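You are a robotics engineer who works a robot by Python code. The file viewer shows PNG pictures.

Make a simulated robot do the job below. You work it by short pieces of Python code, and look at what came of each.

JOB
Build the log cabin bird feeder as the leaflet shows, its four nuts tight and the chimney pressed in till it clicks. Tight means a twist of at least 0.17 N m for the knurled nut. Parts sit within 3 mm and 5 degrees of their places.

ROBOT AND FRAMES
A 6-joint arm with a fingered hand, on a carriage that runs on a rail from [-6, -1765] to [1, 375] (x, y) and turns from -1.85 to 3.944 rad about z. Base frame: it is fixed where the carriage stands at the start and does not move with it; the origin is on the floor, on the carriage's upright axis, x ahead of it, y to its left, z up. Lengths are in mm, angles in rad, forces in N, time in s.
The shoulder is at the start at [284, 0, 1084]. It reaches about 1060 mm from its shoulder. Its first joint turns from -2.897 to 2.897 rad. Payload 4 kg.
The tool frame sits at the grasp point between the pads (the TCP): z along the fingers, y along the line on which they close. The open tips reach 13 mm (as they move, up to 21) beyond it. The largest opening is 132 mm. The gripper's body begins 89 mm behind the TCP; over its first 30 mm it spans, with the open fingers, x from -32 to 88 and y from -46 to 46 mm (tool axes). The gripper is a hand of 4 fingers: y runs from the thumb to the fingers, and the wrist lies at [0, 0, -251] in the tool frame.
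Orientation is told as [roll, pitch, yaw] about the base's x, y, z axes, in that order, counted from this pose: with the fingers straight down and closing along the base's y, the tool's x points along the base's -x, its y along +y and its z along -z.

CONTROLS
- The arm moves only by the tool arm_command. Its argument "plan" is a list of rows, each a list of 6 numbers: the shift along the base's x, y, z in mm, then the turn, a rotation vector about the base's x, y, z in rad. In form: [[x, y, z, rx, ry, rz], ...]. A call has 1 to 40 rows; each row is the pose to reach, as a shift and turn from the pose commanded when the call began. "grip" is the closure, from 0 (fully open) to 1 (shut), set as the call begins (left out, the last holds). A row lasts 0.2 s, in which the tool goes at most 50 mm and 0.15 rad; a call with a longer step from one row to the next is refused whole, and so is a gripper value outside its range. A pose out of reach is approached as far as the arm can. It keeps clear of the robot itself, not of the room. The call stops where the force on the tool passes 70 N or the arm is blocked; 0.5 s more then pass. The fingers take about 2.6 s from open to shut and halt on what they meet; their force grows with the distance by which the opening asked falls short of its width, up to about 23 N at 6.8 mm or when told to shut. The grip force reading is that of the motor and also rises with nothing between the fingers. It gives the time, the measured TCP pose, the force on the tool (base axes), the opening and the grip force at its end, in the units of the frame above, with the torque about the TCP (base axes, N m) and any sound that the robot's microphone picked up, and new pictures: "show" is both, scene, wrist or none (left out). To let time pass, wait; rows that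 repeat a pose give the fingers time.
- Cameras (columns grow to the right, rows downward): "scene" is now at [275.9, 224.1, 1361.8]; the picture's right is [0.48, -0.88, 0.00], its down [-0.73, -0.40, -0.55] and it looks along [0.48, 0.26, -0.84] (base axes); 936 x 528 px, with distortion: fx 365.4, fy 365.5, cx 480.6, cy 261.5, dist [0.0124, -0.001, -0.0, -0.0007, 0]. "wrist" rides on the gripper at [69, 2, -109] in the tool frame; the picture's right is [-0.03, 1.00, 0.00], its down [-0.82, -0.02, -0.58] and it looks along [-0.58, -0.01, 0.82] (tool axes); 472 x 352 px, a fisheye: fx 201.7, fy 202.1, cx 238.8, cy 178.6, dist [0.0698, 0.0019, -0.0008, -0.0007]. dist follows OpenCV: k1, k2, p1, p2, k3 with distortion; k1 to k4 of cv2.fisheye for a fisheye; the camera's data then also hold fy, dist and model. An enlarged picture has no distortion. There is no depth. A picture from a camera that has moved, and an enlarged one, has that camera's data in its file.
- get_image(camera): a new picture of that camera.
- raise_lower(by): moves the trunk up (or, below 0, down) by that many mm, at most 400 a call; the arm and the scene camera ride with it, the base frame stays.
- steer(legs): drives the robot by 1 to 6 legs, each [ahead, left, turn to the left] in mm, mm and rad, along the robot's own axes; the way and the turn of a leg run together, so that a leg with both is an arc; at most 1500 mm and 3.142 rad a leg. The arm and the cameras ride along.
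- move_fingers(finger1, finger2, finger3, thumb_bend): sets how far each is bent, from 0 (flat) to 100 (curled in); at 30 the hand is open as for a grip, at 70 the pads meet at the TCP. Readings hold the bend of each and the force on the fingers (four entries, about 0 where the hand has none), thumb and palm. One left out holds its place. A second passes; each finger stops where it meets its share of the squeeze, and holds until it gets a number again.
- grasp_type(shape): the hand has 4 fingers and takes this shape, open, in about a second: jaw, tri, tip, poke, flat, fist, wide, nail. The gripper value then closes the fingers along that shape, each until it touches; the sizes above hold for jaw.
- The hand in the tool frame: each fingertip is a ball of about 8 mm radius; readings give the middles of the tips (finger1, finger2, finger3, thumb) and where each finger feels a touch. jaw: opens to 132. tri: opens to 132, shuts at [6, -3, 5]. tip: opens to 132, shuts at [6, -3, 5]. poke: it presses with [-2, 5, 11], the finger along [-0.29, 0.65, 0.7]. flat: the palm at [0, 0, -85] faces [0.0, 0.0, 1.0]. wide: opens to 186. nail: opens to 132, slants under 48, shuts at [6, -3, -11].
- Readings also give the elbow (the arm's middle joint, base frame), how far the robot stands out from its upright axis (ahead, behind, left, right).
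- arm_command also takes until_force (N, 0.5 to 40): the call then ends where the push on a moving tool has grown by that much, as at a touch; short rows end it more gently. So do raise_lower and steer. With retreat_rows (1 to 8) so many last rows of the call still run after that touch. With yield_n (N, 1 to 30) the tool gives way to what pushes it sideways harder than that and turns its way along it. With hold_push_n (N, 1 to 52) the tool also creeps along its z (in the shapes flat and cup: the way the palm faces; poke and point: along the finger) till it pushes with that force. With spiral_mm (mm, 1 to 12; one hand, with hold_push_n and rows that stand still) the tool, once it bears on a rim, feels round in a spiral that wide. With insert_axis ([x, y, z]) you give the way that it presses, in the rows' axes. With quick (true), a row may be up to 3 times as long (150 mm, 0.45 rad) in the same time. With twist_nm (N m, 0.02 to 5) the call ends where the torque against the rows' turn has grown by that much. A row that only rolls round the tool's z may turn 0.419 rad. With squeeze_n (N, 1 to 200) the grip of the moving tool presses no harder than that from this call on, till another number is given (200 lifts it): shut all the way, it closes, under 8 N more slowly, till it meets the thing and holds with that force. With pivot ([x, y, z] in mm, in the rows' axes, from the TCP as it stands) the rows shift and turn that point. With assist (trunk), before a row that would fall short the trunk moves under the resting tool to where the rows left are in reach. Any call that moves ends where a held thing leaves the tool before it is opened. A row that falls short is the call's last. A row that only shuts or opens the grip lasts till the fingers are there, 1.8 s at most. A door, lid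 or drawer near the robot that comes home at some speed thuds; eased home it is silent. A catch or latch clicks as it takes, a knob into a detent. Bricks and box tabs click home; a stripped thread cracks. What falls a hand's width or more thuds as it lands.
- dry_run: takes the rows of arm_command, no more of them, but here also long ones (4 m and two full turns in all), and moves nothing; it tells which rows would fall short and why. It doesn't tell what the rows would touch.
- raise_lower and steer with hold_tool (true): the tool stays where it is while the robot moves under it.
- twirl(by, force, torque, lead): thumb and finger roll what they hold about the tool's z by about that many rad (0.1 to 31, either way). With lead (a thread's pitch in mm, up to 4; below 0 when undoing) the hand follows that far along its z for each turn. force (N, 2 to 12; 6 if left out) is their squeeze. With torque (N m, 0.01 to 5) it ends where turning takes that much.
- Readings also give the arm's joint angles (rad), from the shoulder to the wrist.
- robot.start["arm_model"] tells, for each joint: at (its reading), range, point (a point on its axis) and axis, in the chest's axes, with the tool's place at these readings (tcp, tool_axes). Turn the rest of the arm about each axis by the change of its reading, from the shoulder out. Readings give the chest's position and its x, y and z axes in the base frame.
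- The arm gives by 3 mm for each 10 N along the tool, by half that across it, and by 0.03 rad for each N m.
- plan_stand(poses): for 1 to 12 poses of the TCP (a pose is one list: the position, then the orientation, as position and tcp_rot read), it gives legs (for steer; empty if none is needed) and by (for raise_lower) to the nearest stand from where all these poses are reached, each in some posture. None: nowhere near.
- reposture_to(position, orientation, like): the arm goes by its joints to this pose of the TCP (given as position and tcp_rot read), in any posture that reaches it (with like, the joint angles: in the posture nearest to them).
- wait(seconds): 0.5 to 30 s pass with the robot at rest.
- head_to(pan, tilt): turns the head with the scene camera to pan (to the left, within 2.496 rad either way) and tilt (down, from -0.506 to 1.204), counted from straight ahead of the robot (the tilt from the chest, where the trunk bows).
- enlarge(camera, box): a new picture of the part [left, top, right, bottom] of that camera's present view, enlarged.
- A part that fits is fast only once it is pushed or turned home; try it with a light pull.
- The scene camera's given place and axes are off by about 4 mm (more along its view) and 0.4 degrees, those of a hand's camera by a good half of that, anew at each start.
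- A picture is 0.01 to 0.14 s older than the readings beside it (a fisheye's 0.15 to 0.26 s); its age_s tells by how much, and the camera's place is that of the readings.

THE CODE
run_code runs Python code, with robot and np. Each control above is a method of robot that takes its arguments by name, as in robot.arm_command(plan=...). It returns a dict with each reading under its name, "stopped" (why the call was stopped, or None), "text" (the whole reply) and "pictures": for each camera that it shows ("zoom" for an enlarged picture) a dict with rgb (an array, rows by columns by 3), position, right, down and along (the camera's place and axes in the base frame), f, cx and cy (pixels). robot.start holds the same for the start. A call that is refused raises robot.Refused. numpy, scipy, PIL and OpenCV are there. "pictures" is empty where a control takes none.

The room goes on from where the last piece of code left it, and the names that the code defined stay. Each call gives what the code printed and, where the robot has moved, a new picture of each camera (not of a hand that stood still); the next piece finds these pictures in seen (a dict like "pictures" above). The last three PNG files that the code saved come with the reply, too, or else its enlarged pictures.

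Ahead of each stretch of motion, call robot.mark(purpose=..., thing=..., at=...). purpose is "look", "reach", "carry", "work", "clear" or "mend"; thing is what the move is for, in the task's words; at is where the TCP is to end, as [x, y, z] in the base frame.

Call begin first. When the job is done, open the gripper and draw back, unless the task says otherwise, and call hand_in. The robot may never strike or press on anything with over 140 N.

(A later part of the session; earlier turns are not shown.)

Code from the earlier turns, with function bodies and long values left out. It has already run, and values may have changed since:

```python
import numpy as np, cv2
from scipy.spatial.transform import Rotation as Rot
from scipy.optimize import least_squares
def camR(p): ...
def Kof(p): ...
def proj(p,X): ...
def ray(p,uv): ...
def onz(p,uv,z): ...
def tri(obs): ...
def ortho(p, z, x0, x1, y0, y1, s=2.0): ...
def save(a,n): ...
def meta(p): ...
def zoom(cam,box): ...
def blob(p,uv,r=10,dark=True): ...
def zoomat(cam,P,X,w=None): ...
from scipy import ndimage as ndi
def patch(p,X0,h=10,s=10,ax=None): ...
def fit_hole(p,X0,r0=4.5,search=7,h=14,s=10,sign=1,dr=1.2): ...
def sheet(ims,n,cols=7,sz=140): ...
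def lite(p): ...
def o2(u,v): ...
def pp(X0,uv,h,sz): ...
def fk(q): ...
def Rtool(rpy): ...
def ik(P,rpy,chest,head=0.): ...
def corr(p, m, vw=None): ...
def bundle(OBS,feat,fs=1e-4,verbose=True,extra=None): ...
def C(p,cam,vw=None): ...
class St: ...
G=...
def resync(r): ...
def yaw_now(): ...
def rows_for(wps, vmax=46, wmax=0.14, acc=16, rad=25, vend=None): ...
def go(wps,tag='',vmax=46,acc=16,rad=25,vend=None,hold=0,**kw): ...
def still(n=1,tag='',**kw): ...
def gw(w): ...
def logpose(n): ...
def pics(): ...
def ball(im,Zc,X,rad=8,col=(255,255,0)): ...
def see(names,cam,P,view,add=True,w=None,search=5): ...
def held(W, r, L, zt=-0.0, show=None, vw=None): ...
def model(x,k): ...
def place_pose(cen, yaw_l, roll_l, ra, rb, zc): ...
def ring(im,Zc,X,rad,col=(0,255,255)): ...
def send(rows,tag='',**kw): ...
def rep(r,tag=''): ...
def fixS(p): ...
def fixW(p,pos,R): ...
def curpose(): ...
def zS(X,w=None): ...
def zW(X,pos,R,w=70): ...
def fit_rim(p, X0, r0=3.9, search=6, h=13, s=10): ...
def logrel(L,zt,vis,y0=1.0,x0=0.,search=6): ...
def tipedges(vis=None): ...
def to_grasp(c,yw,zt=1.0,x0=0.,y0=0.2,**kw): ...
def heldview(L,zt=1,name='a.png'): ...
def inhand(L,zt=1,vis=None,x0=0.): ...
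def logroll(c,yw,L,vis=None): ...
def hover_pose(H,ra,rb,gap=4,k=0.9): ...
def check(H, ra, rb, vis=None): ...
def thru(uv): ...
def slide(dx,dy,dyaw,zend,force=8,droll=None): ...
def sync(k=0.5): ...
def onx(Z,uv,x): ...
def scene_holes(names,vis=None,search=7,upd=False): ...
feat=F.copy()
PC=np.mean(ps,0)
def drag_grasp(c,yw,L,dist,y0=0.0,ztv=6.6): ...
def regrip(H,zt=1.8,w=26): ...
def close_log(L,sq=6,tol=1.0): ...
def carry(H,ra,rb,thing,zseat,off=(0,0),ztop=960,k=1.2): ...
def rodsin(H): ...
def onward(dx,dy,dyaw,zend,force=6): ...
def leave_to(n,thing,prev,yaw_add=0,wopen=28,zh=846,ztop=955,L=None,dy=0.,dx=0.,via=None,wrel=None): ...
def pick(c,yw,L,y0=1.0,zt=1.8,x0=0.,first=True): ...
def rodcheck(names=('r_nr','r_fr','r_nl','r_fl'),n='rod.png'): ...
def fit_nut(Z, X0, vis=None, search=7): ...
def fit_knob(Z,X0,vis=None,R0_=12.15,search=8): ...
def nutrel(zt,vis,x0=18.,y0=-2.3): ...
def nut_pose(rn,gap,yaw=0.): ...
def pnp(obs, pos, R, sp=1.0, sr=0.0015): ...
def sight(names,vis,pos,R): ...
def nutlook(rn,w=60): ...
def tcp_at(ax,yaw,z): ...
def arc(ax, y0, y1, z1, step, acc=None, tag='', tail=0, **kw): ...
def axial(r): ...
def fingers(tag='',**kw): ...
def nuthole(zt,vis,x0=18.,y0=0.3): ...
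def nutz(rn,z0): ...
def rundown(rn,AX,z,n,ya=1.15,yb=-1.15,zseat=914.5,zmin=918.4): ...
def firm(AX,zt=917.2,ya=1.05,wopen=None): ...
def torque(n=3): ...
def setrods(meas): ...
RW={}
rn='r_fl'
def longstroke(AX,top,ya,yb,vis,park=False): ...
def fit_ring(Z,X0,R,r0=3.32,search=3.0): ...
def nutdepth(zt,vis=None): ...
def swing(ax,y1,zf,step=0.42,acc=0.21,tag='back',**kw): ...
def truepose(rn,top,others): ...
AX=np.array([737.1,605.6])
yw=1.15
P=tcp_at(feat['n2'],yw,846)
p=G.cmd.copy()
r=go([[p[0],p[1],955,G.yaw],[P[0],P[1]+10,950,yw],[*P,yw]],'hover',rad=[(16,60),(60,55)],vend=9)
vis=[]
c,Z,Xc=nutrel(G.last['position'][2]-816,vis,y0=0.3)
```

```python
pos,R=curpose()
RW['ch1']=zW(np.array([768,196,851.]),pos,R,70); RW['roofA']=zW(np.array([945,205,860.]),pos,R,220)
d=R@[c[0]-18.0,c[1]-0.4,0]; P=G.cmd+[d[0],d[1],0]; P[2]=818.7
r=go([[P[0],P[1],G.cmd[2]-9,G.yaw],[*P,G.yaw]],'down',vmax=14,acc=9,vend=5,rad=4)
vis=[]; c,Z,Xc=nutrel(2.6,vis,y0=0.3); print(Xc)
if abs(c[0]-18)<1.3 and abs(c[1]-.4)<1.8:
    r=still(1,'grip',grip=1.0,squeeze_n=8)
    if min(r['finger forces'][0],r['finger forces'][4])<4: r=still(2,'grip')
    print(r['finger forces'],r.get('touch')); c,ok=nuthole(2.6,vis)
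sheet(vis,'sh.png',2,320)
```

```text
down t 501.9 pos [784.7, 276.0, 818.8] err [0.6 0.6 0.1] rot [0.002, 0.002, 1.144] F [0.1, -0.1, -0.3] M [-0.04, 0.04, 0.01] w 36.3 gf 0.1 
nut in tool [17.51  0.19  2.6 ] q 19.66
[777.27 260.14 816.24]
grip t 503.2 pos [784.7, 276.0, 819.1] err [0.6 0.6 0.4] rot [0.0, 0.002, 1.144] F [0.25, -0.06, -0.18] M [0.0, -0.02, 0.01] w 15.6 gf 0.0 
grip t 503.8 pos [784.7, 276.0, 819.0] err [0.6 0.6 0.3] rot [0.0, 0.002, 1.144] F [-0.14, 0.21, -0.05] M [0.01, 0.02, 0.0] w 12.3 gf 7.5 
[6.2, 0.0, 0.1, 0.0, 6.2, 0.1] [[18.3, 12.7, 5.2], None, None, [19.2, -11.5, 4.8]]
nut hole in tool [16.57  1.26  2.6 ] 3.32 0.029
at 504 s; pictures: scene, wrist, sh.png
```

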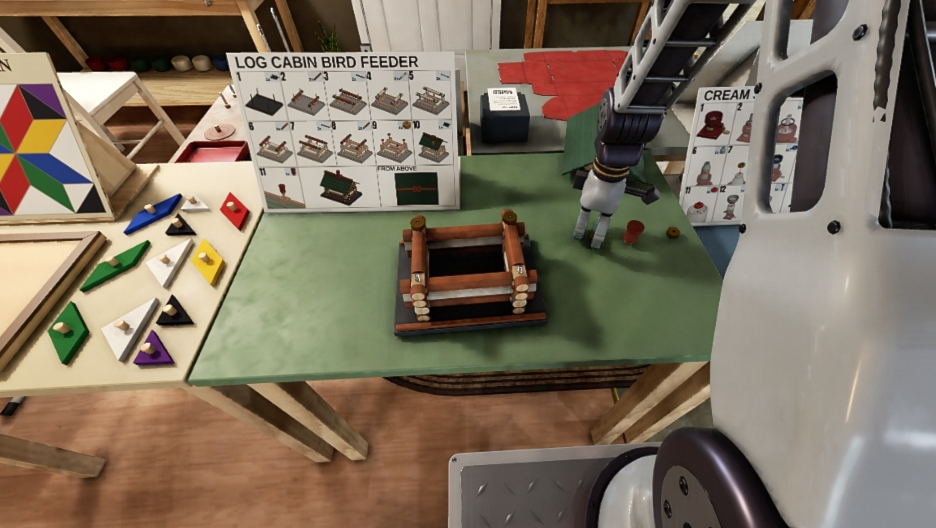

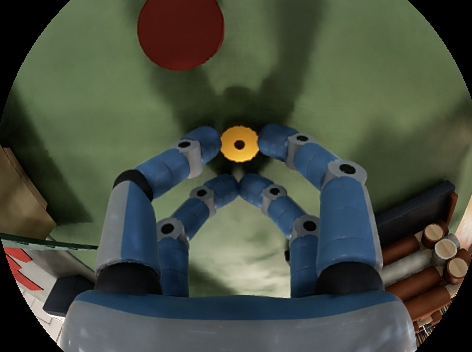

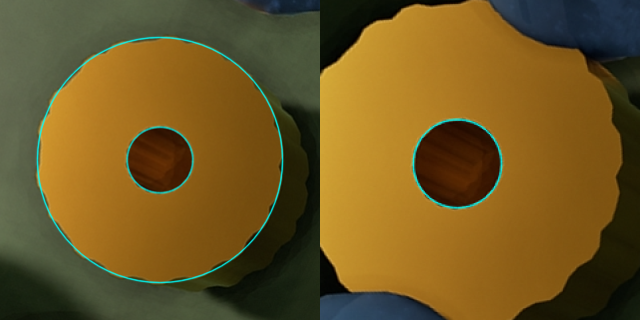

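```python
pos,R=curpose(); RW['ch2']=zW(np.array([768,196,851.]),pos,R,60)
NH=np.array([16.6,1.2,2.7]); rn='r_nl'
yw=0.7; P=nut_pose(rn,4.5,yw); print(P)
robot.mark(purpose='carry',thing='knurled nut',at=[float(P[0]),float(P[1]),919.6])
p=G.cmd.copy()
r=go([[p[0],p[1],962,G.yaw],[P[0],P[1],958,yw],[*P[:3],yw]],'carry',rad=[(65,55),(50,14)],vend=7); G.yaw=yw
c,ok=nuthole(2.7,[],x0=16.6,y0=1.2); NH=c if ok else NH
nutlook(rn)
```

```text
[640.34 611.29 936.04   0.7 ]
carry t 507.3 pos [639.8, 609.6, 934.4] err [-0.5 -1.7 -1.6] rot [0.001, -0.003, 0.697] F [0.3, 0.0, 0.1] M [0.0, 0.0, 0.01] w 12.0 gf 8.2 
nut hole in tool [16.33  1.34  2.7 ] 3.32 0.026
if on the axis: top z 929.94 y off -0.17 fit 3.28 0.047  reading top [ -0.44  -1.36 931.65]
at 507 s; pictures: scene, wrist, b.png
```

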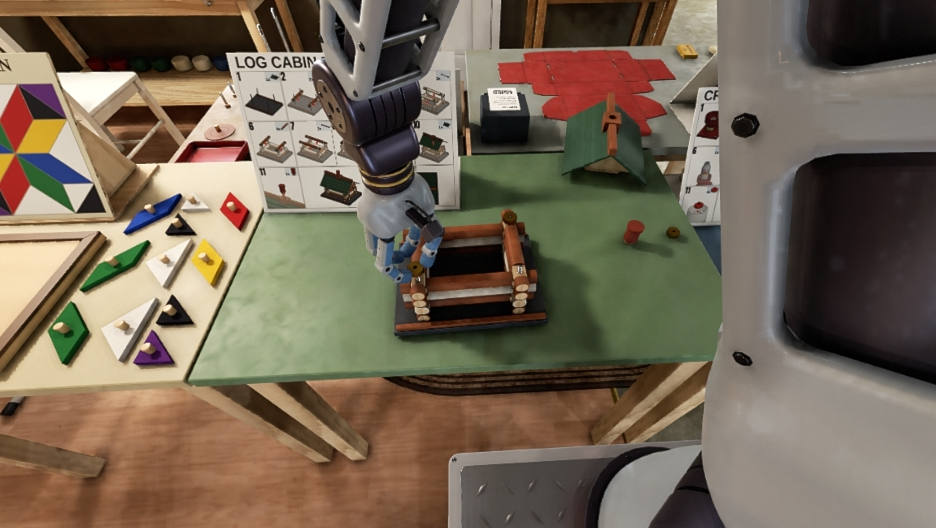

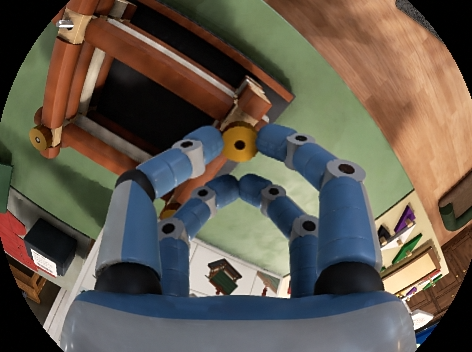

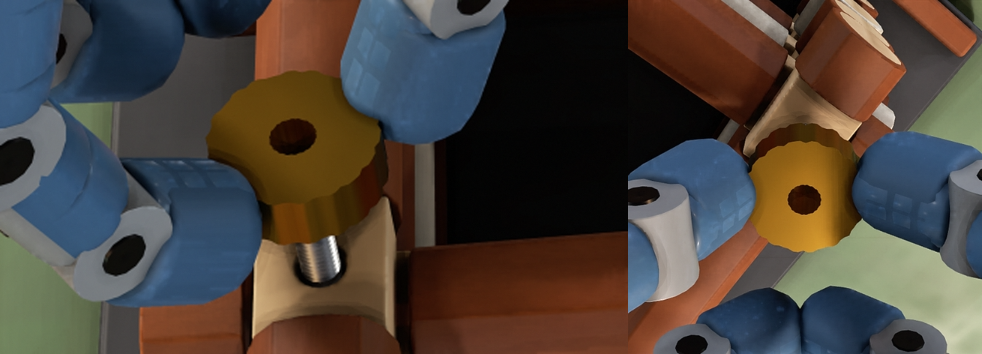

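```python
code='''
def fit_tip(Z,X0,vis=None,search=5.,r0=2.0):
    im=patch(Z,X0,9,20); f=ndi.gaussian_filter(im.astype(float),(1,1,0))+4; g=np.log(f.mean(2))
    gy,gx=np.gradient(g); gm=np.hypot(gy,gx); o=np.arange(-search,search+.01,.1)*20; OY,OX=np.meshgrid(o,o,indexing='ij'); sc=0
    for t in np.linspace(0,2*np.pi,48,endpoint=False):
        yy=180+OY+r0*20*np.cos(t); xx=180+OX+r0*20*np.sin(t)
        d=np.abs(ndi.map_coordinates(gy,[yy,xx],order=1)*np.cos(t)+ndi.map_coordinates(gx,[yy,xx],order=1)*np.sin(t)); sc=sc+np.sqrt(np.clip(d,0,.04))
        for k in (.35,.7): sc=sc-0.5*np.sqrt(np.clip(ndi.map_coordinates(gm,[180+OY+k*r0*20*np.cos(t),180+OX+k*r0*20*np.sin(t)],order=1),0,.04))
    i,j=np.unravel_index(np.argmax(sc),sc.shape); X=np.array(X0,float)+[-o[i]/20,-o[j]/20,0]
    if vis is not None: v=im.copy(); cv2.circle(v,(int(180+o[j]),int(180+o[i])),40,(0,255,255),1); vis.append(v)
    return X,sc.max()/48
def locate(rn,names,vis):
    pos,R=curpose(); obs=[]
    for n in names:
        Z=zW(feat[n],pos,R,45); X,q=fit_tip(Z,feat[n],vis); print(n,(X-feat[n])[:2],round(q,3)); obs.append((feat[n],R.T@ray(Z,proj(Z,X)[0])))
    X=pos+R@NH; Zs=zS(X,60); Xs,rr,e=fit_nut(Zs,X,vis); d=ray(Zs,proj(Zs,Xs)[0]); o=np.array(Zs['position']); u=(NH-PC)/(NH-PC)[2]
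    def st(x): Rn=Rot.from_rotvec(x[3:6]).as_matrix()@R; return Rn,pos+x[:3],pos+x[:3]+Rn@(NH+u*x[6])
    def f(x):
        Rn,p,N=st(x); oc=p+Rn@PC
        return np.r_[np.concatenate([((X-oc)/np.linalg.norm(X-oc)-Rn@dd)/0.001 for X,dd in obs]),np.cross(N-o,d)/0.12,x[:3]/1.3,x[3:6]/[.002,.002,.008],x[6]/.6]
    s_=least_squares(f,np.zeros(7),x_scale=[1,1,1,.002,.002,.002,1]); Rn,p,N=st(s_.x)
    print('shift',s_.x[:3].round(2),(s_.x[3:6]*1000).round(1),s_.x[6].round(2),'res',np.abs(s_.fun).max().round(1),'true-cmd',(p-G.cmd).round(2),'nut top off',(N-feat[rn]).round(2)); return N-feat[rn]
'''
exec(code); open('hlp.py','a').write(code)
vis=[]; off=locate(rn,['r_nr','r_fr'],vis); sheet(vis,'sh.png',3,320)
```

```text
r_nr [-0.8  3.2] 0.13
r_fr [-4.6  2.9] 0.133
shift [-2.73  0.31  2.99] [-4.4 -3.5 11.4] 1.18 res 2.3 true-cmd [-3.27 -1.38  1.35] nut top off [-2.61 -0.85 20.63]
at 507 s; pictures: sh.png
```

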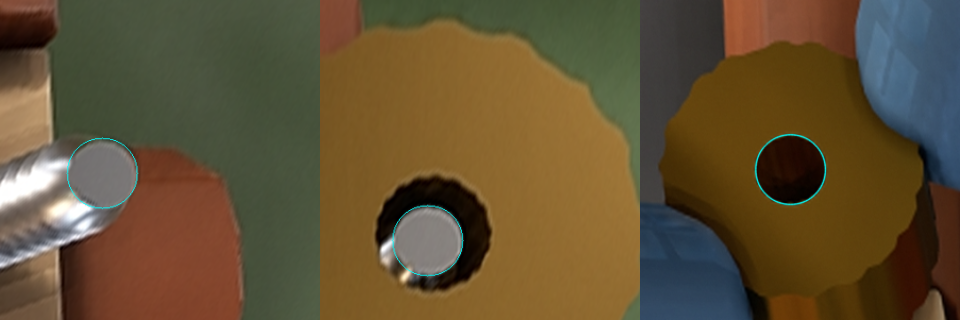

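```python
dx,dy=2.2,0.5
zs=[-0.5,-1.6,-2.8,-4,-5.5,-7.5,-10,-12.5,-14,-15,-16,-17,-18]
r=send([[dx,dy,z,0,0,0] for z in zs],'slide',until_force=2)
print(G.cmd,r['finger forces'],r.get('touch'))
nutlook(rn)
```

```text
slide t 510.2 pos [641.9, 610.3, 919.6] err [-0.6 -1.5  0. ] rot [0.001, -0.003, 0.697] F [-1.0, -1.1, -0.6] M [0.02, -0.05, 0.03] w 11.3 gf 8.0 STOP: stopped in row 12: the force on the tool changed by as much as was asked; the commanded pose now lies on the r
[642.54 611.79 919.6 ] [5.9, 0.1, 0.0, 0.1, 6.1, 0.0] [[17.9, 11.7, 3.7], None, None, [19.1, -10.9, 4.9]]
if on the axis: top z 917.84 y off -0.01 fit 3.33 0.027  reading top [  1.66  -0.66 916.85]
at 510 s; pictures: scene, wrist, b.png
```

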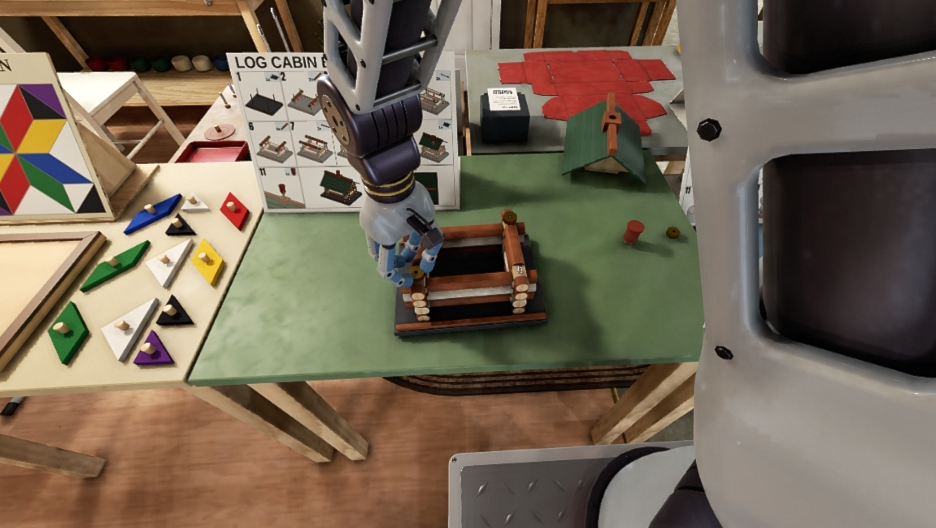

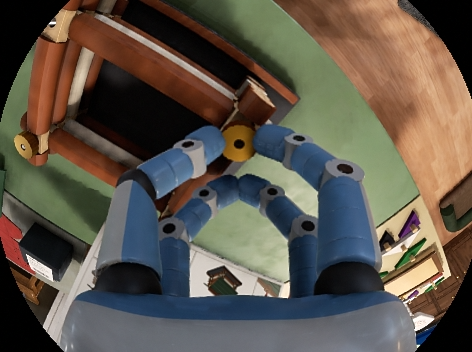

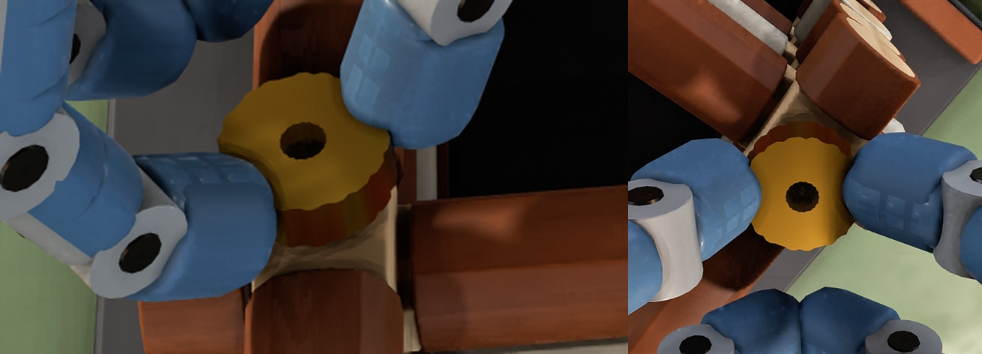

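```python
robot.mark(purpose='work',thing='knurled nut',at=[float(G.cmd[0]),float(G.cmd[1]),915.2])
AX=np.array([628.6,601.8]); PN0=np.array([18.2,0.3,0.]); PN=np.array([16.6,1.1,0.])
r=arc(AX,G.yaw,-3.7,G.cmd[2]-0.8,0.24,acc=0.08,tag='turn',quick=True,twist_nm=0.2); PN=PN0
vis=[]; print(r['finger forces'],r['joint angles']); top,c=nutdepth(2.4,vis); sheet(vis,'sh.png',len(vis),300)
```

```text
turn t 514.8 pos [616.7, 612.4, 919.7] err [1.6 0.9 0.9] rot [-0.001, -0.001, 2.577] F [-2.2, 0.6, 0.0] M [0.02, 0.03, -0.03] w 9.8 gf 8.2 
[7.0, 0.0, 0.0, 0.1, 6.1, 0.0] [-0.696, 0.375, 0.0, 2.189, 0.003, 0.578, 2.826]
   nut in tool [16.65  2.  ] fit 0.173 top 917.23 q 0.462
at 515 s; pictures: scene, wrist, sh.png
```

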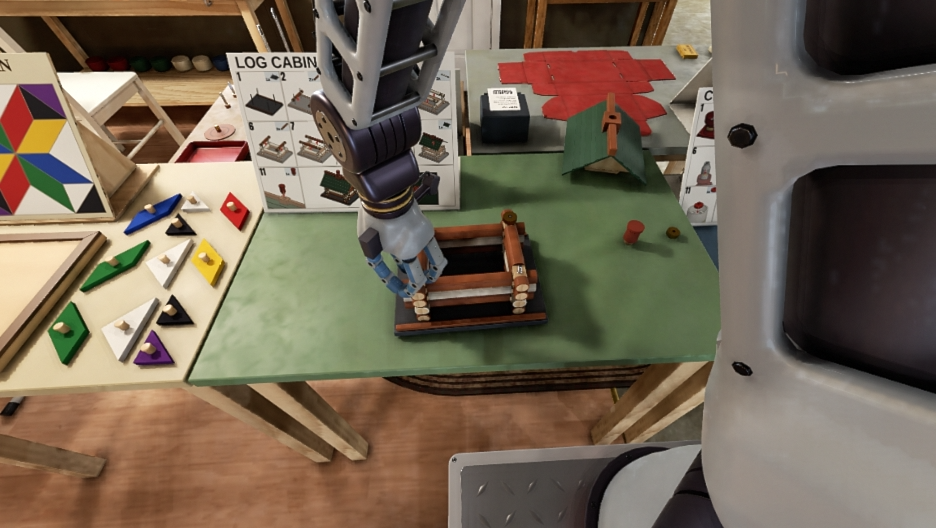

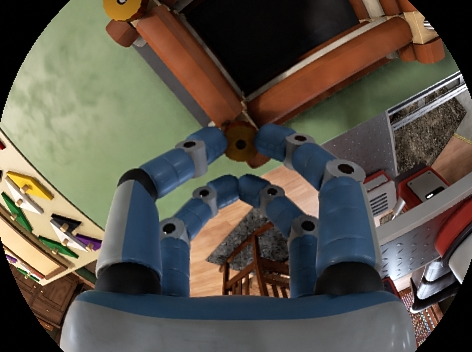

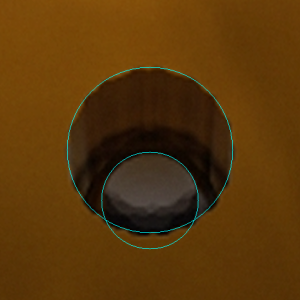

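```python
code='''
def longstroke(AX,top,ya,yb,vis,zmin=919.8):
    fingers('open',finger1=59,thumb_bend=59)
    z=max(top+4.1,zmin)
    arc(AX,G.yaw,ya,z,0.42,acc=0.21,tag='back',quick=True)
    fingers('pinch',finger1=72,thumb_bend=72)
    r=arc(AX,ya,yb,z-(ya-yb)/(2*np.pi),0.3,acc=0.1,tag='turn',quick=True,twist_nm=0.2)
    zp=top-(ya-G.yaw)/(2*np.pi); print('   expected',round(zp,2),r['finger forces'],r.get('touch'),'axial',round(axial(r),3))
    zm=nutdepth(G.cmd[2]-zp,vis)[0]; return zp,(abs(zm-zp)<0.35 and not r['stopped'])
'''
exec(code); open('hlp.py','a').write(code)
AX=np.array([628.1,601.9]); PN=np.array([18.2,1.0,0.]); top=917.16; vis=[]
for i in range(3):
    top,ok=longstroke(AX,top,1.9,-3.7,vis,zmin=920.1)
    if not ok: break
sheet(vis,'sh.png',len(vis),300)
```

```text
open t 515.7 bend [61.0, 72.0, 71.0, 59.0] ff [0.1, 0.0, 0.0, 0.0, 0.0, 0.0] touch None F [0.6, 0.4, -0.5] 
back t 519.2 pos [624.1, 618.9, 921.2] err [ 0.9 -0.5 -0.1] rot [0.0, 0.0, 1.898] F [0.4, 0.7, 0.2] M [-0.03, 0.0, -0.01] w 36.9 gf 0.0 
pinch t 520.3 bend [62.0, 72.0, 71.0, 68.0] ff [2.6, 0.0, 0.1, 0.0, 5.3, 0.0] touch [[17.7, 13.4, 6.8], None, None, [18.9, -9.5, 6.7]] F [3.1, 1.3, -0.3] 
turn t 524.9 pos [614.2, 614.2, 920.9] err [1.  1.8 0.5] rot [-0.002, 0.0, 2.578] F [1.4, 4.2, 1.6] M [0.0, -0.01, 0.11] w 19.9 gf 4.4 
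   expected 916.27 [2.7, 0.0, 0.0, 0.1, 6.4, 0.0] [[17.6, 13.9, 5.8], None, None, [18.8, -9.3, 7.1]] axial 0.033
   nut in tool [18.5   2.95] fit 0.173 top 916.27 q 0.495
open t 526.1 bend [59.0, 72.0, 71.0, 59.0] ff [0.0, 0.0, 0.0, 0.1, 0.0, 0.0] touch None F [-1.2, -0.1, 0.0] 
back t 529.7 pos [621.4, 619.6, 921.1] err [-1.8  0.2  0.7] rot [0.0, 0.002, 1.894] F [-0.7, 0.0, 1.1] M [-0.01, 0.01, 0.0] w 37.1 gf 0.1 
pinch t 531.0 bend [63.0, 72.0, 71.0, 67.0] ff [2.3, 0.0, 0.1, 0.1, 5.3, 0.0] touch [[18.2, 13.3, 6.1], None, None, [17.5, -10.6, 7.1]] F [3.0, -0.1, -0.1] 
turn t 535.5 pos [613.4, 611.6, 919.8] err [ 0.2 -0.8  0.3] rot [-0.001, 0.001, 2.576] F [0.0, 2.7, 1.5] M [0.01, -0.01, 0.05] w 20.3 gf 3.1 
   expected 915.38 [2.5, 0.0, 0.0, 0.1, 5.4, 0.1] [[17.7, 12.5, 6.3], None, None, [17.6, -9.5, 7.4]] axial 0.01
   nut in tool [18.75  1.9 ] fit 0.173 top 915.39 q 0.542
open t 536.6 bend [59.0, 72.0, 71.0, 59.0] ff [0.0, 0.0, 0.0, 0.0, 0.0, 0.0] touch None F [0.2, 0.0, -0.1] 
back t 540.1 pos [624.5, 619.5, 921.7] err [1.3 0.1 1.6] rot [-0.003, 0.002, 1.895] F [0.0, 0.4, -0.3] M [0.03, -0.02, 0.0] w 37.1 gf 0.2 
pinch t 541.3 bend [62.0, 72.0, 71.0, 67.0] ff [2.4, 0.1, 0.0, 0.0, 5.1, 0.1] touch [[18.6, 14.6, 6.5], None, None, [18.0, -9.1, 7.5]] F [2.3, 1.3, 0.5] 
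turn t 545.9 pos [613.0, 613.5, 919.5] err [-0.2  1.1  0.3] rot [0.001, 0.003, 2.577] F [3.7, 3.2, -0.4] M [0.03, -0.03, 0.09] w 20.6 gf 4.1 
   expected 914.49 [2.7, 0.0, 0.1, 0.0, 6.3, 0.1] [[17.8, 12.9, 7.4], None, None, [19.0, -9.7, 7.5]] axial 0.003
   nut in tool [18.75  2.45] fit 0.173 top 914.43 q 0.552
at 546 s; pictures: scene, wrist, sh.png
```

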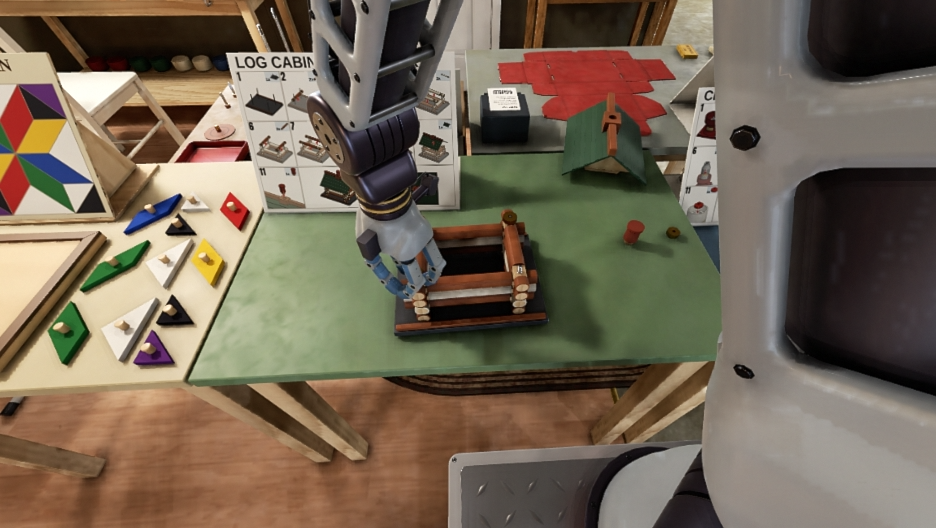

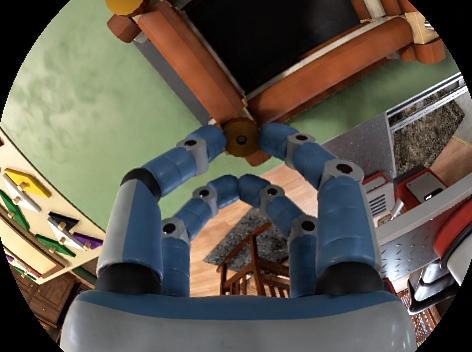

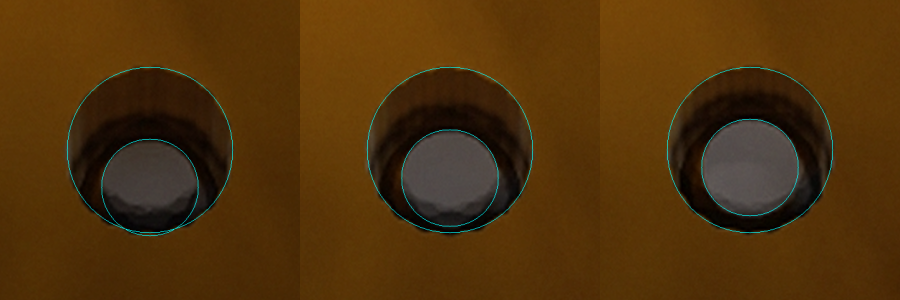

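```python
vis=[]
top,ok=longstroke(AX,top,1.9,-2.38,vis,zmin=919.9)
PN=PN0
still(1,'open',grip=gw(34))
P=tcp_at(AX,G.yaw,915.7)
r=send([[*(P-G.cmd)*.6,0,0,0],[*(P-G.cmd),0,0,0]],'lower')
t_,c=nutdepth(1.9,vis); sheet(vis,'sh.png',len(vis),300)
```

```text
open t 547.0 bend [59.0, 72.0, 71.0, 59.0] ff [0.0, 0.1, 0.0, 0.0, 0.0, 0.0] touch None F [-0.3, 0.8, 0.6] 
back t 550.7 pos [622.8, 619.0, 921.2] err [-0.4 -0.4  1.3] rot [-0.001, 0.002, 1.894] F [0.0, 0.1, 0.5] M [0.0, -0.02, 0.03] w 37.1 gf 0.0 
pinch t 551.9 bend [63.0, 72.0, 71.0, 67.0] ff [2.2, 0.0, 0.1, 0.1, 5.2, 0.0] touch [[18.8, 14.2, 8.0], None, None, [18.2, -9.8, 8.6]] F [3.0, 0.7, 1.0] 
turn t 555.7 pos [612.4, 589.6, 921.4] err [-1.8 -0.5  2.2] rot [0.001, -0.002, -2.381] F [-3.8, 2.2, 3.5] M [0.04, 0.02, 0.1] w 19.9 gf 4.7 
   expected 913.81 [2.9, 0.1, 0.1, 0.1, 6.7, 0.1] [[18.1, 14.0, 8.2], None, None, [17.5, -10.0, 8.0]] axial 0.025
   nut in tool [18.9  2.3] fit 0.144 top 913.63 q 0.509
open t 557.4 pos [614.5, 590.0, 918.7] err [ 0.3 -0.1 -0.5] rot [0.002, -0.002, -2.383] F [-0.95, 0.31, 1.06] M [0.04, 0.0, -0.01] w 34.9 gf 0.1 
lower t 558.1 pos [613.4, 588.8, 915.0] err [-1.3 -0.8 -0.7] rot [0.002, -0.002, -2.383] F [-0.5, 0.1, -0.4] M [0.01, 0.04, -0.01] w 34.2 gf 0.0 
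   nut in tool [18.45  1.3 ] fit 0.139 top 913.59 q 0.513
at 558 s; pictures: scene, wrist, sh.png
```

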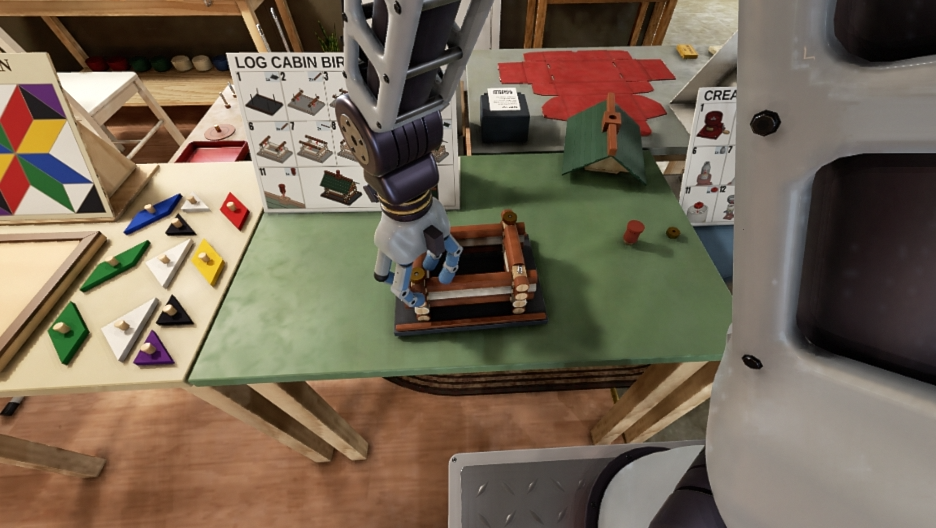

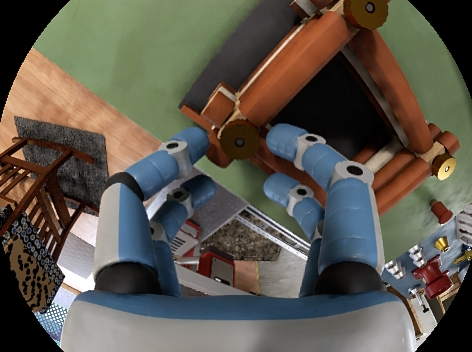

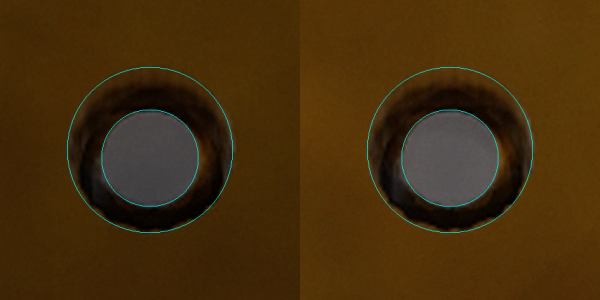

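```python
pos,R=curpose(); d=R@[0.2,0.6,0]; nutz(rn,913.8)
r=send([[d[0],d[1],0,0,0,0]],'grip',grip=1.0,squeeze_n=23)
if min(r['finger forces'][0],r['finger forces'][4])<14: r=still(3,'grip')
print(r['finger forces'],r.get('touch'),'axial',round(axial(r),3))
AX=np.array([628.2,601.7])
r=arc(AX,G.yaw,-3.13,G.cmd[2]-0.12,0.1,acc=0.05,tag='turn',twist_nm=0.3,tail=2)
print('axial',round(axial(r),3),r['finger forces'],r.get('touch')); t=torque(1)
vis=[]; t_,c=nutdepth(1.9,vis); sheet(vis,'sh.png',len(vis),300)
```

```text
nut top 913.78 off 0.04 ok
grip t 559.4 pos [613.5, 588.7, 915.0] err [-1.8 -0.6 -0.7] rot [0.002, -0.002, -2.383] F [-0.5, -0.6, 0.4] M [0.0, -0.02, -0.03] w 13.9 gf 0.1 
grip t 560.2 pos [613.4, 588.8, 914.5] err [-1.9 -0.5 -1.2] rot [0.002, -0.002, -2.383] F [0.24, -0.16, 0.03] M [-0.02, 0.02, 0.04] w 11.8 gf 23.5 
[20.6, 0.1, 0.0, 0.0, 20.4, 0.1] [[17.9, 13.3, 5.1], None, None, [18.0, -10.6, 4.9]] axial 0.045
turn t 562.5 pos [610.5, 602.1, 916.6] err [0.5 0.3 1. ] rot [0.001, -0.003, -3.133] F [3.8, 0.17, -0.29] M [0.0, 0.02, 0.06] w 11.8 gf 23.5 
axial 0.056 [22.1, 0.1, 0.0, 0.0, 21.9, 0.0] [[18.1, 12.4, 4.6], None, None, [17.7, -11.0, 4.9]]
   held torque [0.08] F [3.62, -0.21, 0.2] [22.2, 0.0, 0.0, 0.0, 21.9, 0.0] [0.001, -0.003, -3.133]
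   nut in tool [17.9  1. ] fit 0.173 top 913.71 q 0.532
at 563 s; pictures: scene, wrist, sh.png
```

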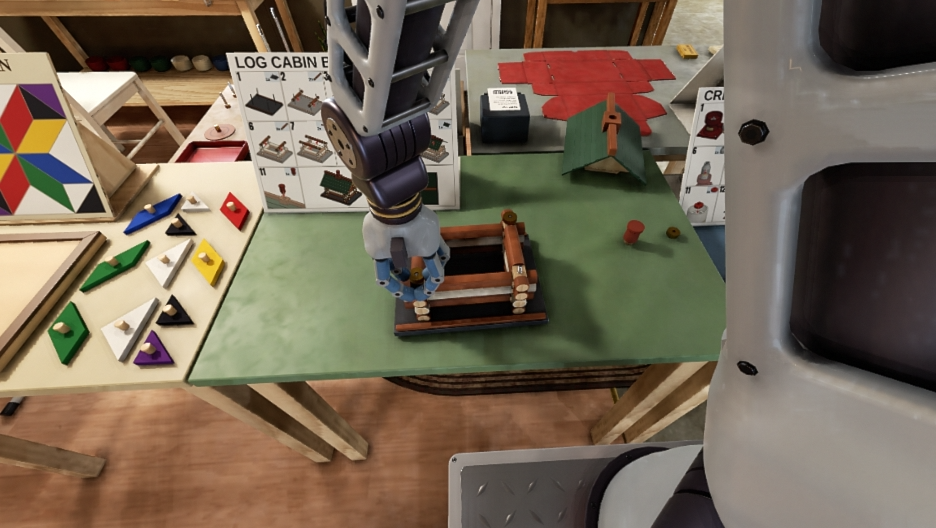

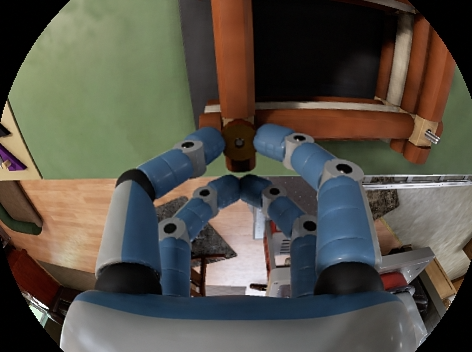

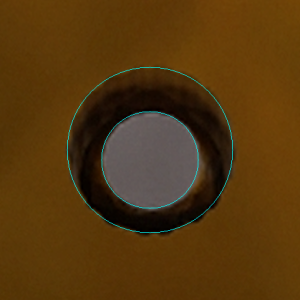

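```python
AX=np.array([629.0,601.7])
r=arc(AX,G.yaw,-3.72,G.cmd[2]-0.09,0.09,acc=0.045,tag='turn',twist_nm=0.22,tail=2)
print('axial',round(axial(r),3),r['finger forces'],r.get('touch'),r['joint angles']); t=torque(2)
vis=[]; t_,c=nutdepth(1.9,vis); sheet(vis,'sh.png',len(vis),300)
```

```text
turn t 566.2 pos [614.0, 612.2, 916.4] err [0.1 0.3 0.9] rot [0.003, -0.005, 2.562] F [-0.36, -1.28, -0.25] M [0.05, 0.09, 0.11] w 11.7 gf 23.0 
axial 0.133 [22.6, 0.0, 0.0, 0.0, 20.3, 0.1] [[19.2, 12.4, 4.6], None, None, [20.0, -10.5, 4.8]] [-0.7, 0.382, 0.0, 2.19, 0.009, 0.572, 2.84]
   held torque [0.1  0.11] F [-0.26, -2.66, -1.82] [22.8, 0.0, 0.1, 0.0, 20.3, 0.0] [0.002, -0.007, 2.564]
   nut in tool [17.95  1.4 ] fit 0.173 top 913.67 q 0.581
at 567 s; pictures: scene, wrist, sh.png
```

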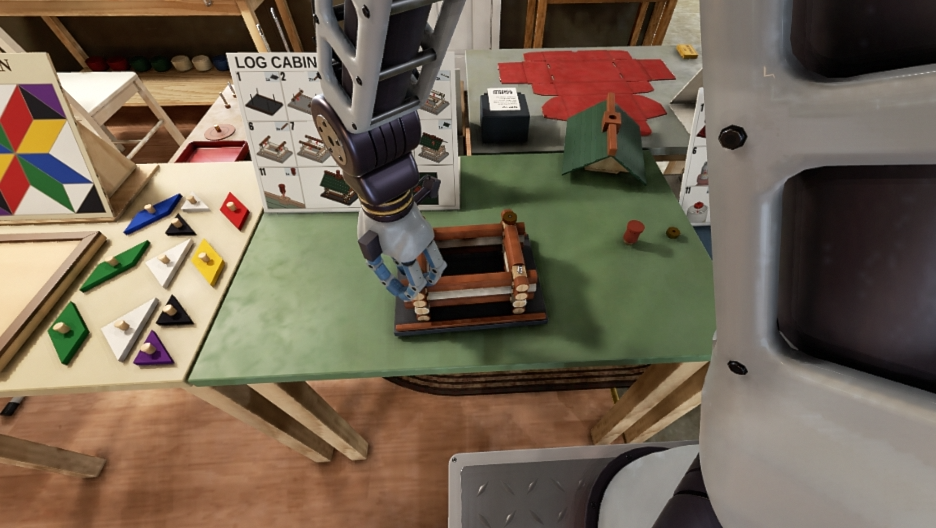

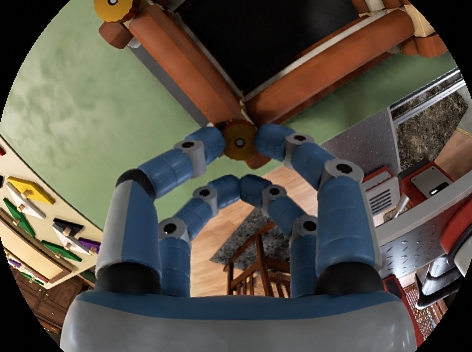

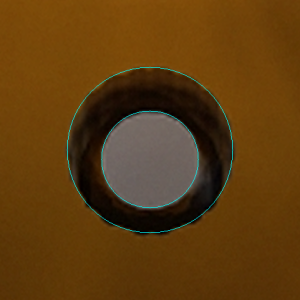

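```python
still(1,'open',grip=gw(34))
AX=np.array([628.7,601.6])
swing(AX,-2.55,lambda y:915.5,step=0.35,acc=0.18)
vis=[]; t_,c=nutdepth(1.9,vis); nutz(rn,913.6)
pos,R=curpose(); d=R@[0.6*(c[0]-18.1),0.6*(c[1]-0.8),0]; print(d)
if np.linalg.norm(d)<1.5:
    r=send([[d[0],d[1],0,0,0,0]],'grip',grip=1.0,squeeze_n=23)
    if min(r['finger forces'][0],r['finger forces'][4])<14: r=still(3,'grip')
    print(r['finger forces'],r.get('touch'),'axial',round(axial(r),3))
    r=arc(AX,G.yaw,-3.15,G.cmd[2]-0.09,0.09,acc=0.045,tag='turn',twist_nm=0.36,tail=2)
    print('axial',round(axial(r),3),r['finger forces'],r.get('touch')); t=torque(2)
    t_,c=nutdepth(1.9,vis)
sheet(vis,'sh.png',len(vis),300)
```

```text
open t 569.4 pos [614.3, 612.6, 916.2] err [0.4 0.7 0.7] rot [0.001, -0.003, 2.56] F [0.0, -0.51, -0.86] M [0.05, -0.03, 0.03] w 34.4 gf 0.0 
back t 570.9 pos [614.2, 591.9, 917.5] err [0.8 0.2 2. ] rot [0.0, -0.001, -2.555] F [-0.6, -0.6, -0.3] M [0.01, 0.02, 0.01] w 34.4 gf 0.0 
   nut in tool [17.45  1.1 ] fit 0.164 top 913.43 q 0.525
   nut top 913.67 off 0.08 ok
[-0.23 -0.37  0.  ]
grip t 572.0 pos [613.2, 592.2, 916.5] err [-0.   0.9  1. ] rot [0.0, -0.002, -2.559] F [-0.5, 0.3, -0.5] M [0.02, 0.0, -0.02] w 17.0 gf 0.0 
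grip t 572.9 pos [612.9, 592.0, 916.0] err [-0.3  0.7  0.5] rot [0.0, -0.004, -2.56] F [-0.07, -0.2, 0.31] M [-0.04, 0.03, -0.09] w 12.7 gf 23.2 
[20.6, 0.0, 0.0, 0.0, 21.0, 0.0] [[20.4, 11.4, 4.9], None, None, [18.2, -12.5, 4.5]] axial -0.088
turn t 575.4 pos [611.0, 602.3, 915.1] err [ 0.5  0.2 -0.3] rot [0.001, 0.002, 3.133] F [0.23, -2.25, -0.01] M [0.0, 0.01, 0.06] w 12.4 gf 22.5 
axial 0.101 [22.9, 0.0, 0.0, 0.1, 20.4, 0.0] [[18.0, 12.0, 5.4], None, None, [17.1, -10.8, 4.7]]
   held torque [0.16 0.18] F [-0.2, -2.73, -0.21] [23.5, 0.0, 0.0, 0.0, 21.5, 0.1] [0.003, 0.0, 3.133]
   nut in tool [16.95  0.8 ] fit 0.173 top 913.63 q 0.551
at 576 s; pictures: scene, wrist, sh.png
```

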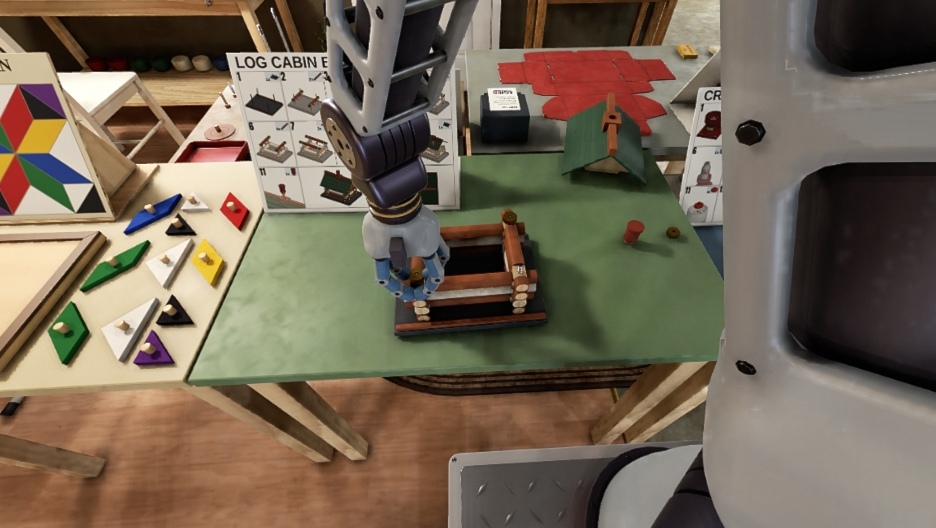

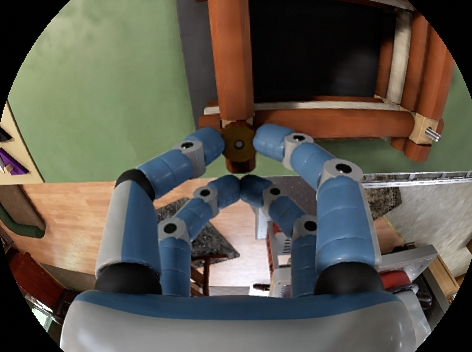

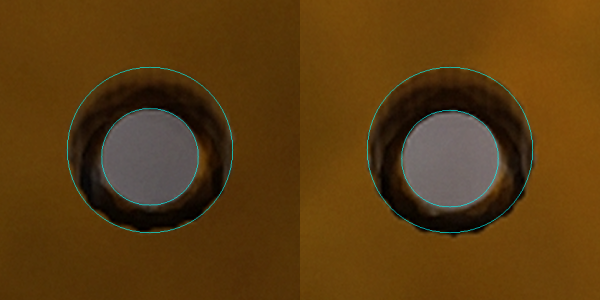

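```python
AX=np.array([628.7,601.0])
r=arc(AX,G.yaw,-3.5,G.cmd[2]-0.05,0.08,acc=0.04,tag='turn',twist_nm=0.2,tail=2)
print('axial',round(axial(r),3),r['finger forces'],r.get('touch')); t=torque(3)
vis=[]; t_,c=nutdepth(1.9,vis); sheet(vis,'sh.png',len(vis),300)
```

```text
turn t 578.9 pos [612.4, 608.6, 915.0] err [ 0.6  0.9 -0.4] rot [0.003, -0.003, 2.787] F [0.65, -1.37, 0.26] M [-0.02, 0.02, 0.15] w 12.7 gf 23.2 
axial 0.169 [23.1, 0.1, 0.0, 0.0, 22.0, 0.0] [[18.8, 11.4, 5.1], None, None, [18.1, -10.8, 4.4]]
   held torque [0.17 0.17 0.23] F [-0.32, -0.86, 0.34] [22.6, 0.0, 0.0, 0.0, 22.2, 0.0] [0.003, -0.003, 2.787]
   nut in tool [17.45  1.  ] fit 0.173 top 913.63 q 0.57
at 580 s; pictures: scene, wrist, sh.png
```

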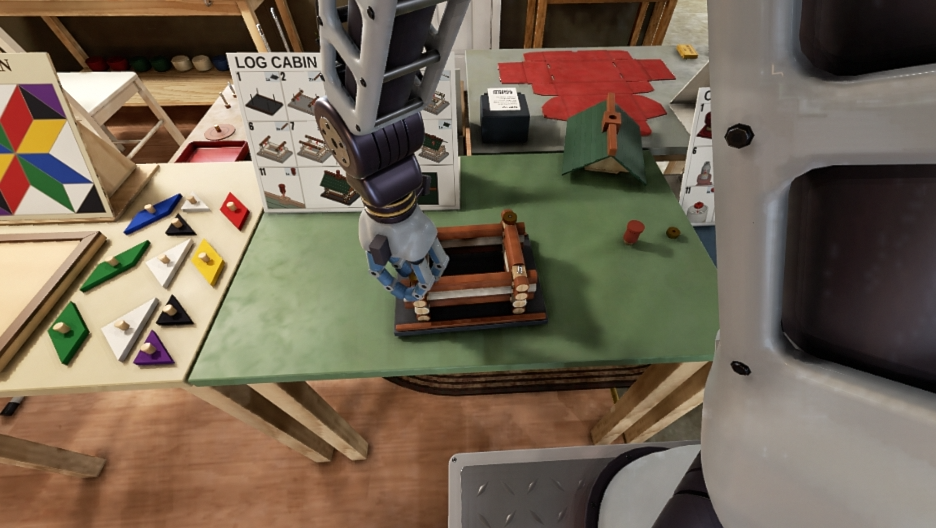

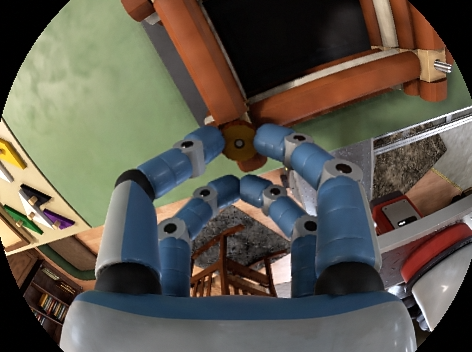

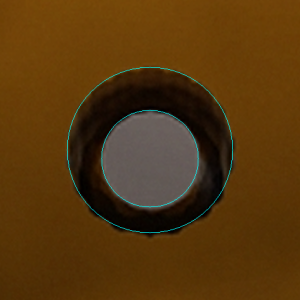

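```python
AX=np.array([628.8,600.8])
r=arc(AX,G.yaw,-3.76,G.cmd[2]-0.04,0.08,acc=0.04,tag='turn',twist_nm=0.2,tail=2)
print('axial',round(axial(r),3),r['finger forces'],r.get('touch'),r['joint angles']); t=torque(3)
vis=[]; t_,c=nutdepth(1.9,vis); sheet(vis,'sh.png',len(vis),300)
```

```text
turn t 582.7 pos [615.0, 611.9, 915.8] err [0.9 0.3 0.5] rot [0.001, -0.001, 2.526] F [0.49, 2.37, -0.3] M [0.03, -0.02, 0.29] w 12.6 gf 23.1 
axial 0.25 [21.9, 0.0, 0.0, 0.0, 24.2, 0.0] [[17.4, 11.5, 5.6], None, None, [19.9, -10.1, 5.5]] [-0.698, 0.382, 0.0, 2.192, 0.003, 0.567, 2.88]
   held torque [0.31 0.26 0.24] F [1.13, 2.45, 0.24] [21.8, 0.0, 0.0, 0.0, 24.3, 0.1] [0.001, -0.001, 2.526]
   nut in tool [16.85  0.8 ] fit 0.173 top 913.67 q 0.567
at 584 s; pictures: scene, wrist, sh.png
```

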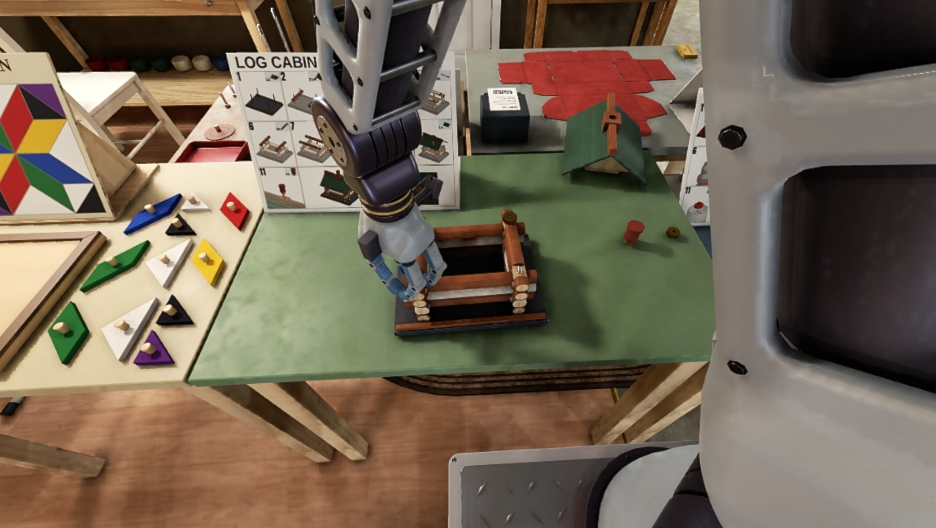

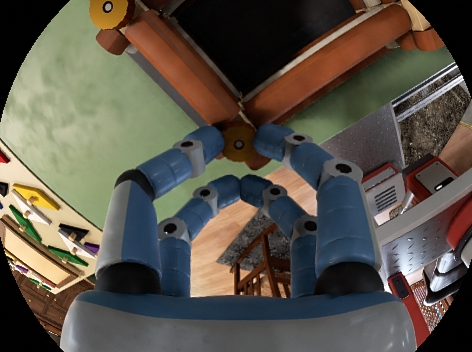

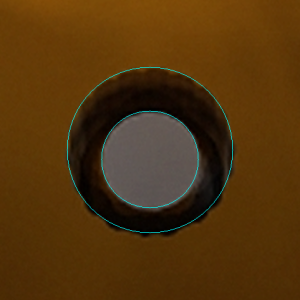

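```python
Z=zS(np.array([800,100,820.]),330); im=Z['rgb'].copy()
for x in range(700,1001,50):
    for y in range(0,201,50):
        u=proj(Z,np.array([x,y,800.]))[0]; cv2.circle(im,(int(u[0]),int(u[1])),2,(0,255,255),-1)
        if x%100==0 and y%100==0: cv2.putText(im,f'{x},{y}',(int(u[0])+3,int(u[1])),0,.4,(255,255,0),1)
save(im,'a.png')
```

```text
at 584 s; pictures: a.png
```

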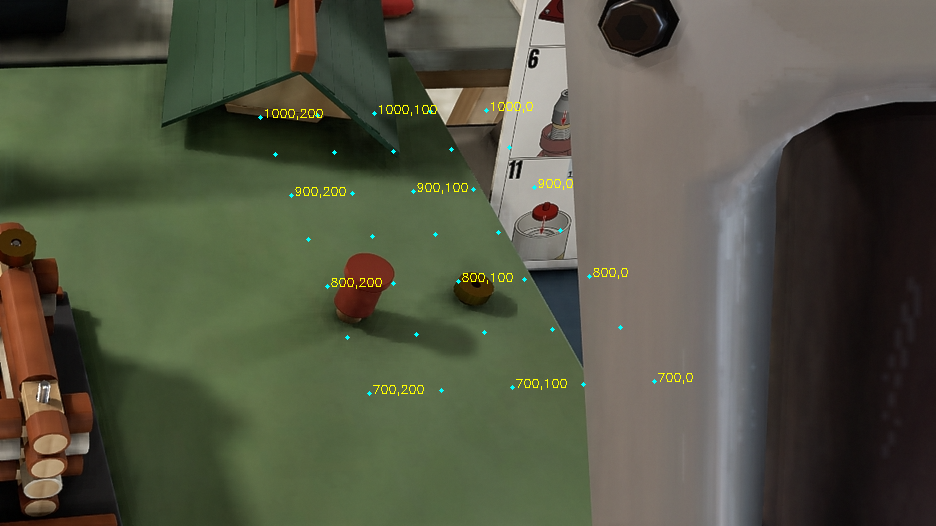

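```python
code='''
def rows_for(wps,vmax=46,wmax=0.14,acc=16,rad=25,vend=None):
    e=G.R.as_euler('xyz'); y0=e[2]+2*np.pi*np.round((G.yaw-e[2])/(2*np.pi)); P=[np.r_[G.cmd,y0,e[0],e[1]]]+[np.r_[w,np.zeros(6-len(w))].astype(float) for w in wps]
    sc=np.array([1,1,1,vmax/wmax,vmax/wmax,vmax/wmax]); P=[p*sc for p in P]
    nrm=lambda d:np.maximum(np.linalg.norm(d[...,:3],axis=-1),np.linalg.norm(d[...,3:],axis=-1))
    pts=[P[0]]
    for i in range(1,len(P)-1):
        a,b,c=P[i-1],P[i],P[i+1]; la,lc=nrm(b-a),nrm(c-b); r_=rad[i-1] if hasattr(rad,'__len__') else rad
        if la<1e-6 or lc<1e-6: continue
        ra,rc=(r_ if hasattr(r_,'__len__') else (r_,r_))
        p0=b+(a-b)*min(ra/la,.5); p2=b+(c-b)*min(rc/lc,.5)
        for t in np.linspace(0,1,12): pts.append((1-t)**2*p0+2*t*(1-t)*b+t*t*p2)
    pts.append(P[-1]); pts=np.array(pts); s=np.r_[0,np.cumsum(nrm(np.diff(pts,axis=0)))]; L=s[-1]
    if L<1e-6: st=np.array([0.])
    else:
        ae=vend or acc
        for n in range(1,200):
            k=np.arange(n); v=np.minimum(np.minimum(acc*(k+.6),ae*(n-k-.4)),vmax)
            if v.sum()>=L: break
        st=np.cumsum(v)*L/v.sum()
    Q=np.stack([np.interp(st,s,pts[:,j]) for j in range(6)],1)/sc
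    return [[*(q[:3]-G.cmd),*(Rot.from_euler('xyz',[q[4],q[5],q[3]])*G.R.inv()).as_rotvec()] for q in Q]
'''
exec(code); open('hlp.py','a').write(code)
feat['top_nl']=np.r_[feat['r_nl'][:2],913.55]
robot.mark(purpose='clear',thing='knurled nut',at=[float(G.cmd[0]),float(G.cmd[1]),950])
still(1,'open',grip=gw(36))
yw=-1.2; P=tcp_at(feat['n1'],yw,846)
robot.mark(purpose='reach',thing='knurled nut',at=[float(P[0]),float(P[1]),818.5])
p=G.cmd.copy()
r=go([[p[0],p[1],955,G.yaw],[P[0],P[1]+5,945,yw],[*P,yw]],'hover',rad=[(16,70),(90,55)],vend=9); G.yaw=yw
sync(0.5)
vis=[]; c,Z,Xc=nutrel(G.last['position'][2]-816,vis,y0=0.3); print(Xc); sheet(vis,'sh.png',1,320)
```

```text
open t 585.8 pos [614.8, 611.4, 916.2] err [ 0.7 -0.2  0.9] rot [0.003, -0.002, 2.518] F [0.42, 0.8, -0.25] M [-0.03, 0.04, -0.02] w 37.0 gf 0.2 
hover t 591.2 pos [788.9, 84.4, 846.1] err [0.3 0.7 0.1] rot [0.002, -0.002, -1.208] F [-0.6, -0.2, -0.1] M [0.01, 0.0, -0.02] w 36.4 gf 0.0 
nut in tool [18.1  -0.52 30.1 ] q 20.77
[782.07 101.1  815.96]
at 591 s; pictures: scene, wrist, sh.png
```

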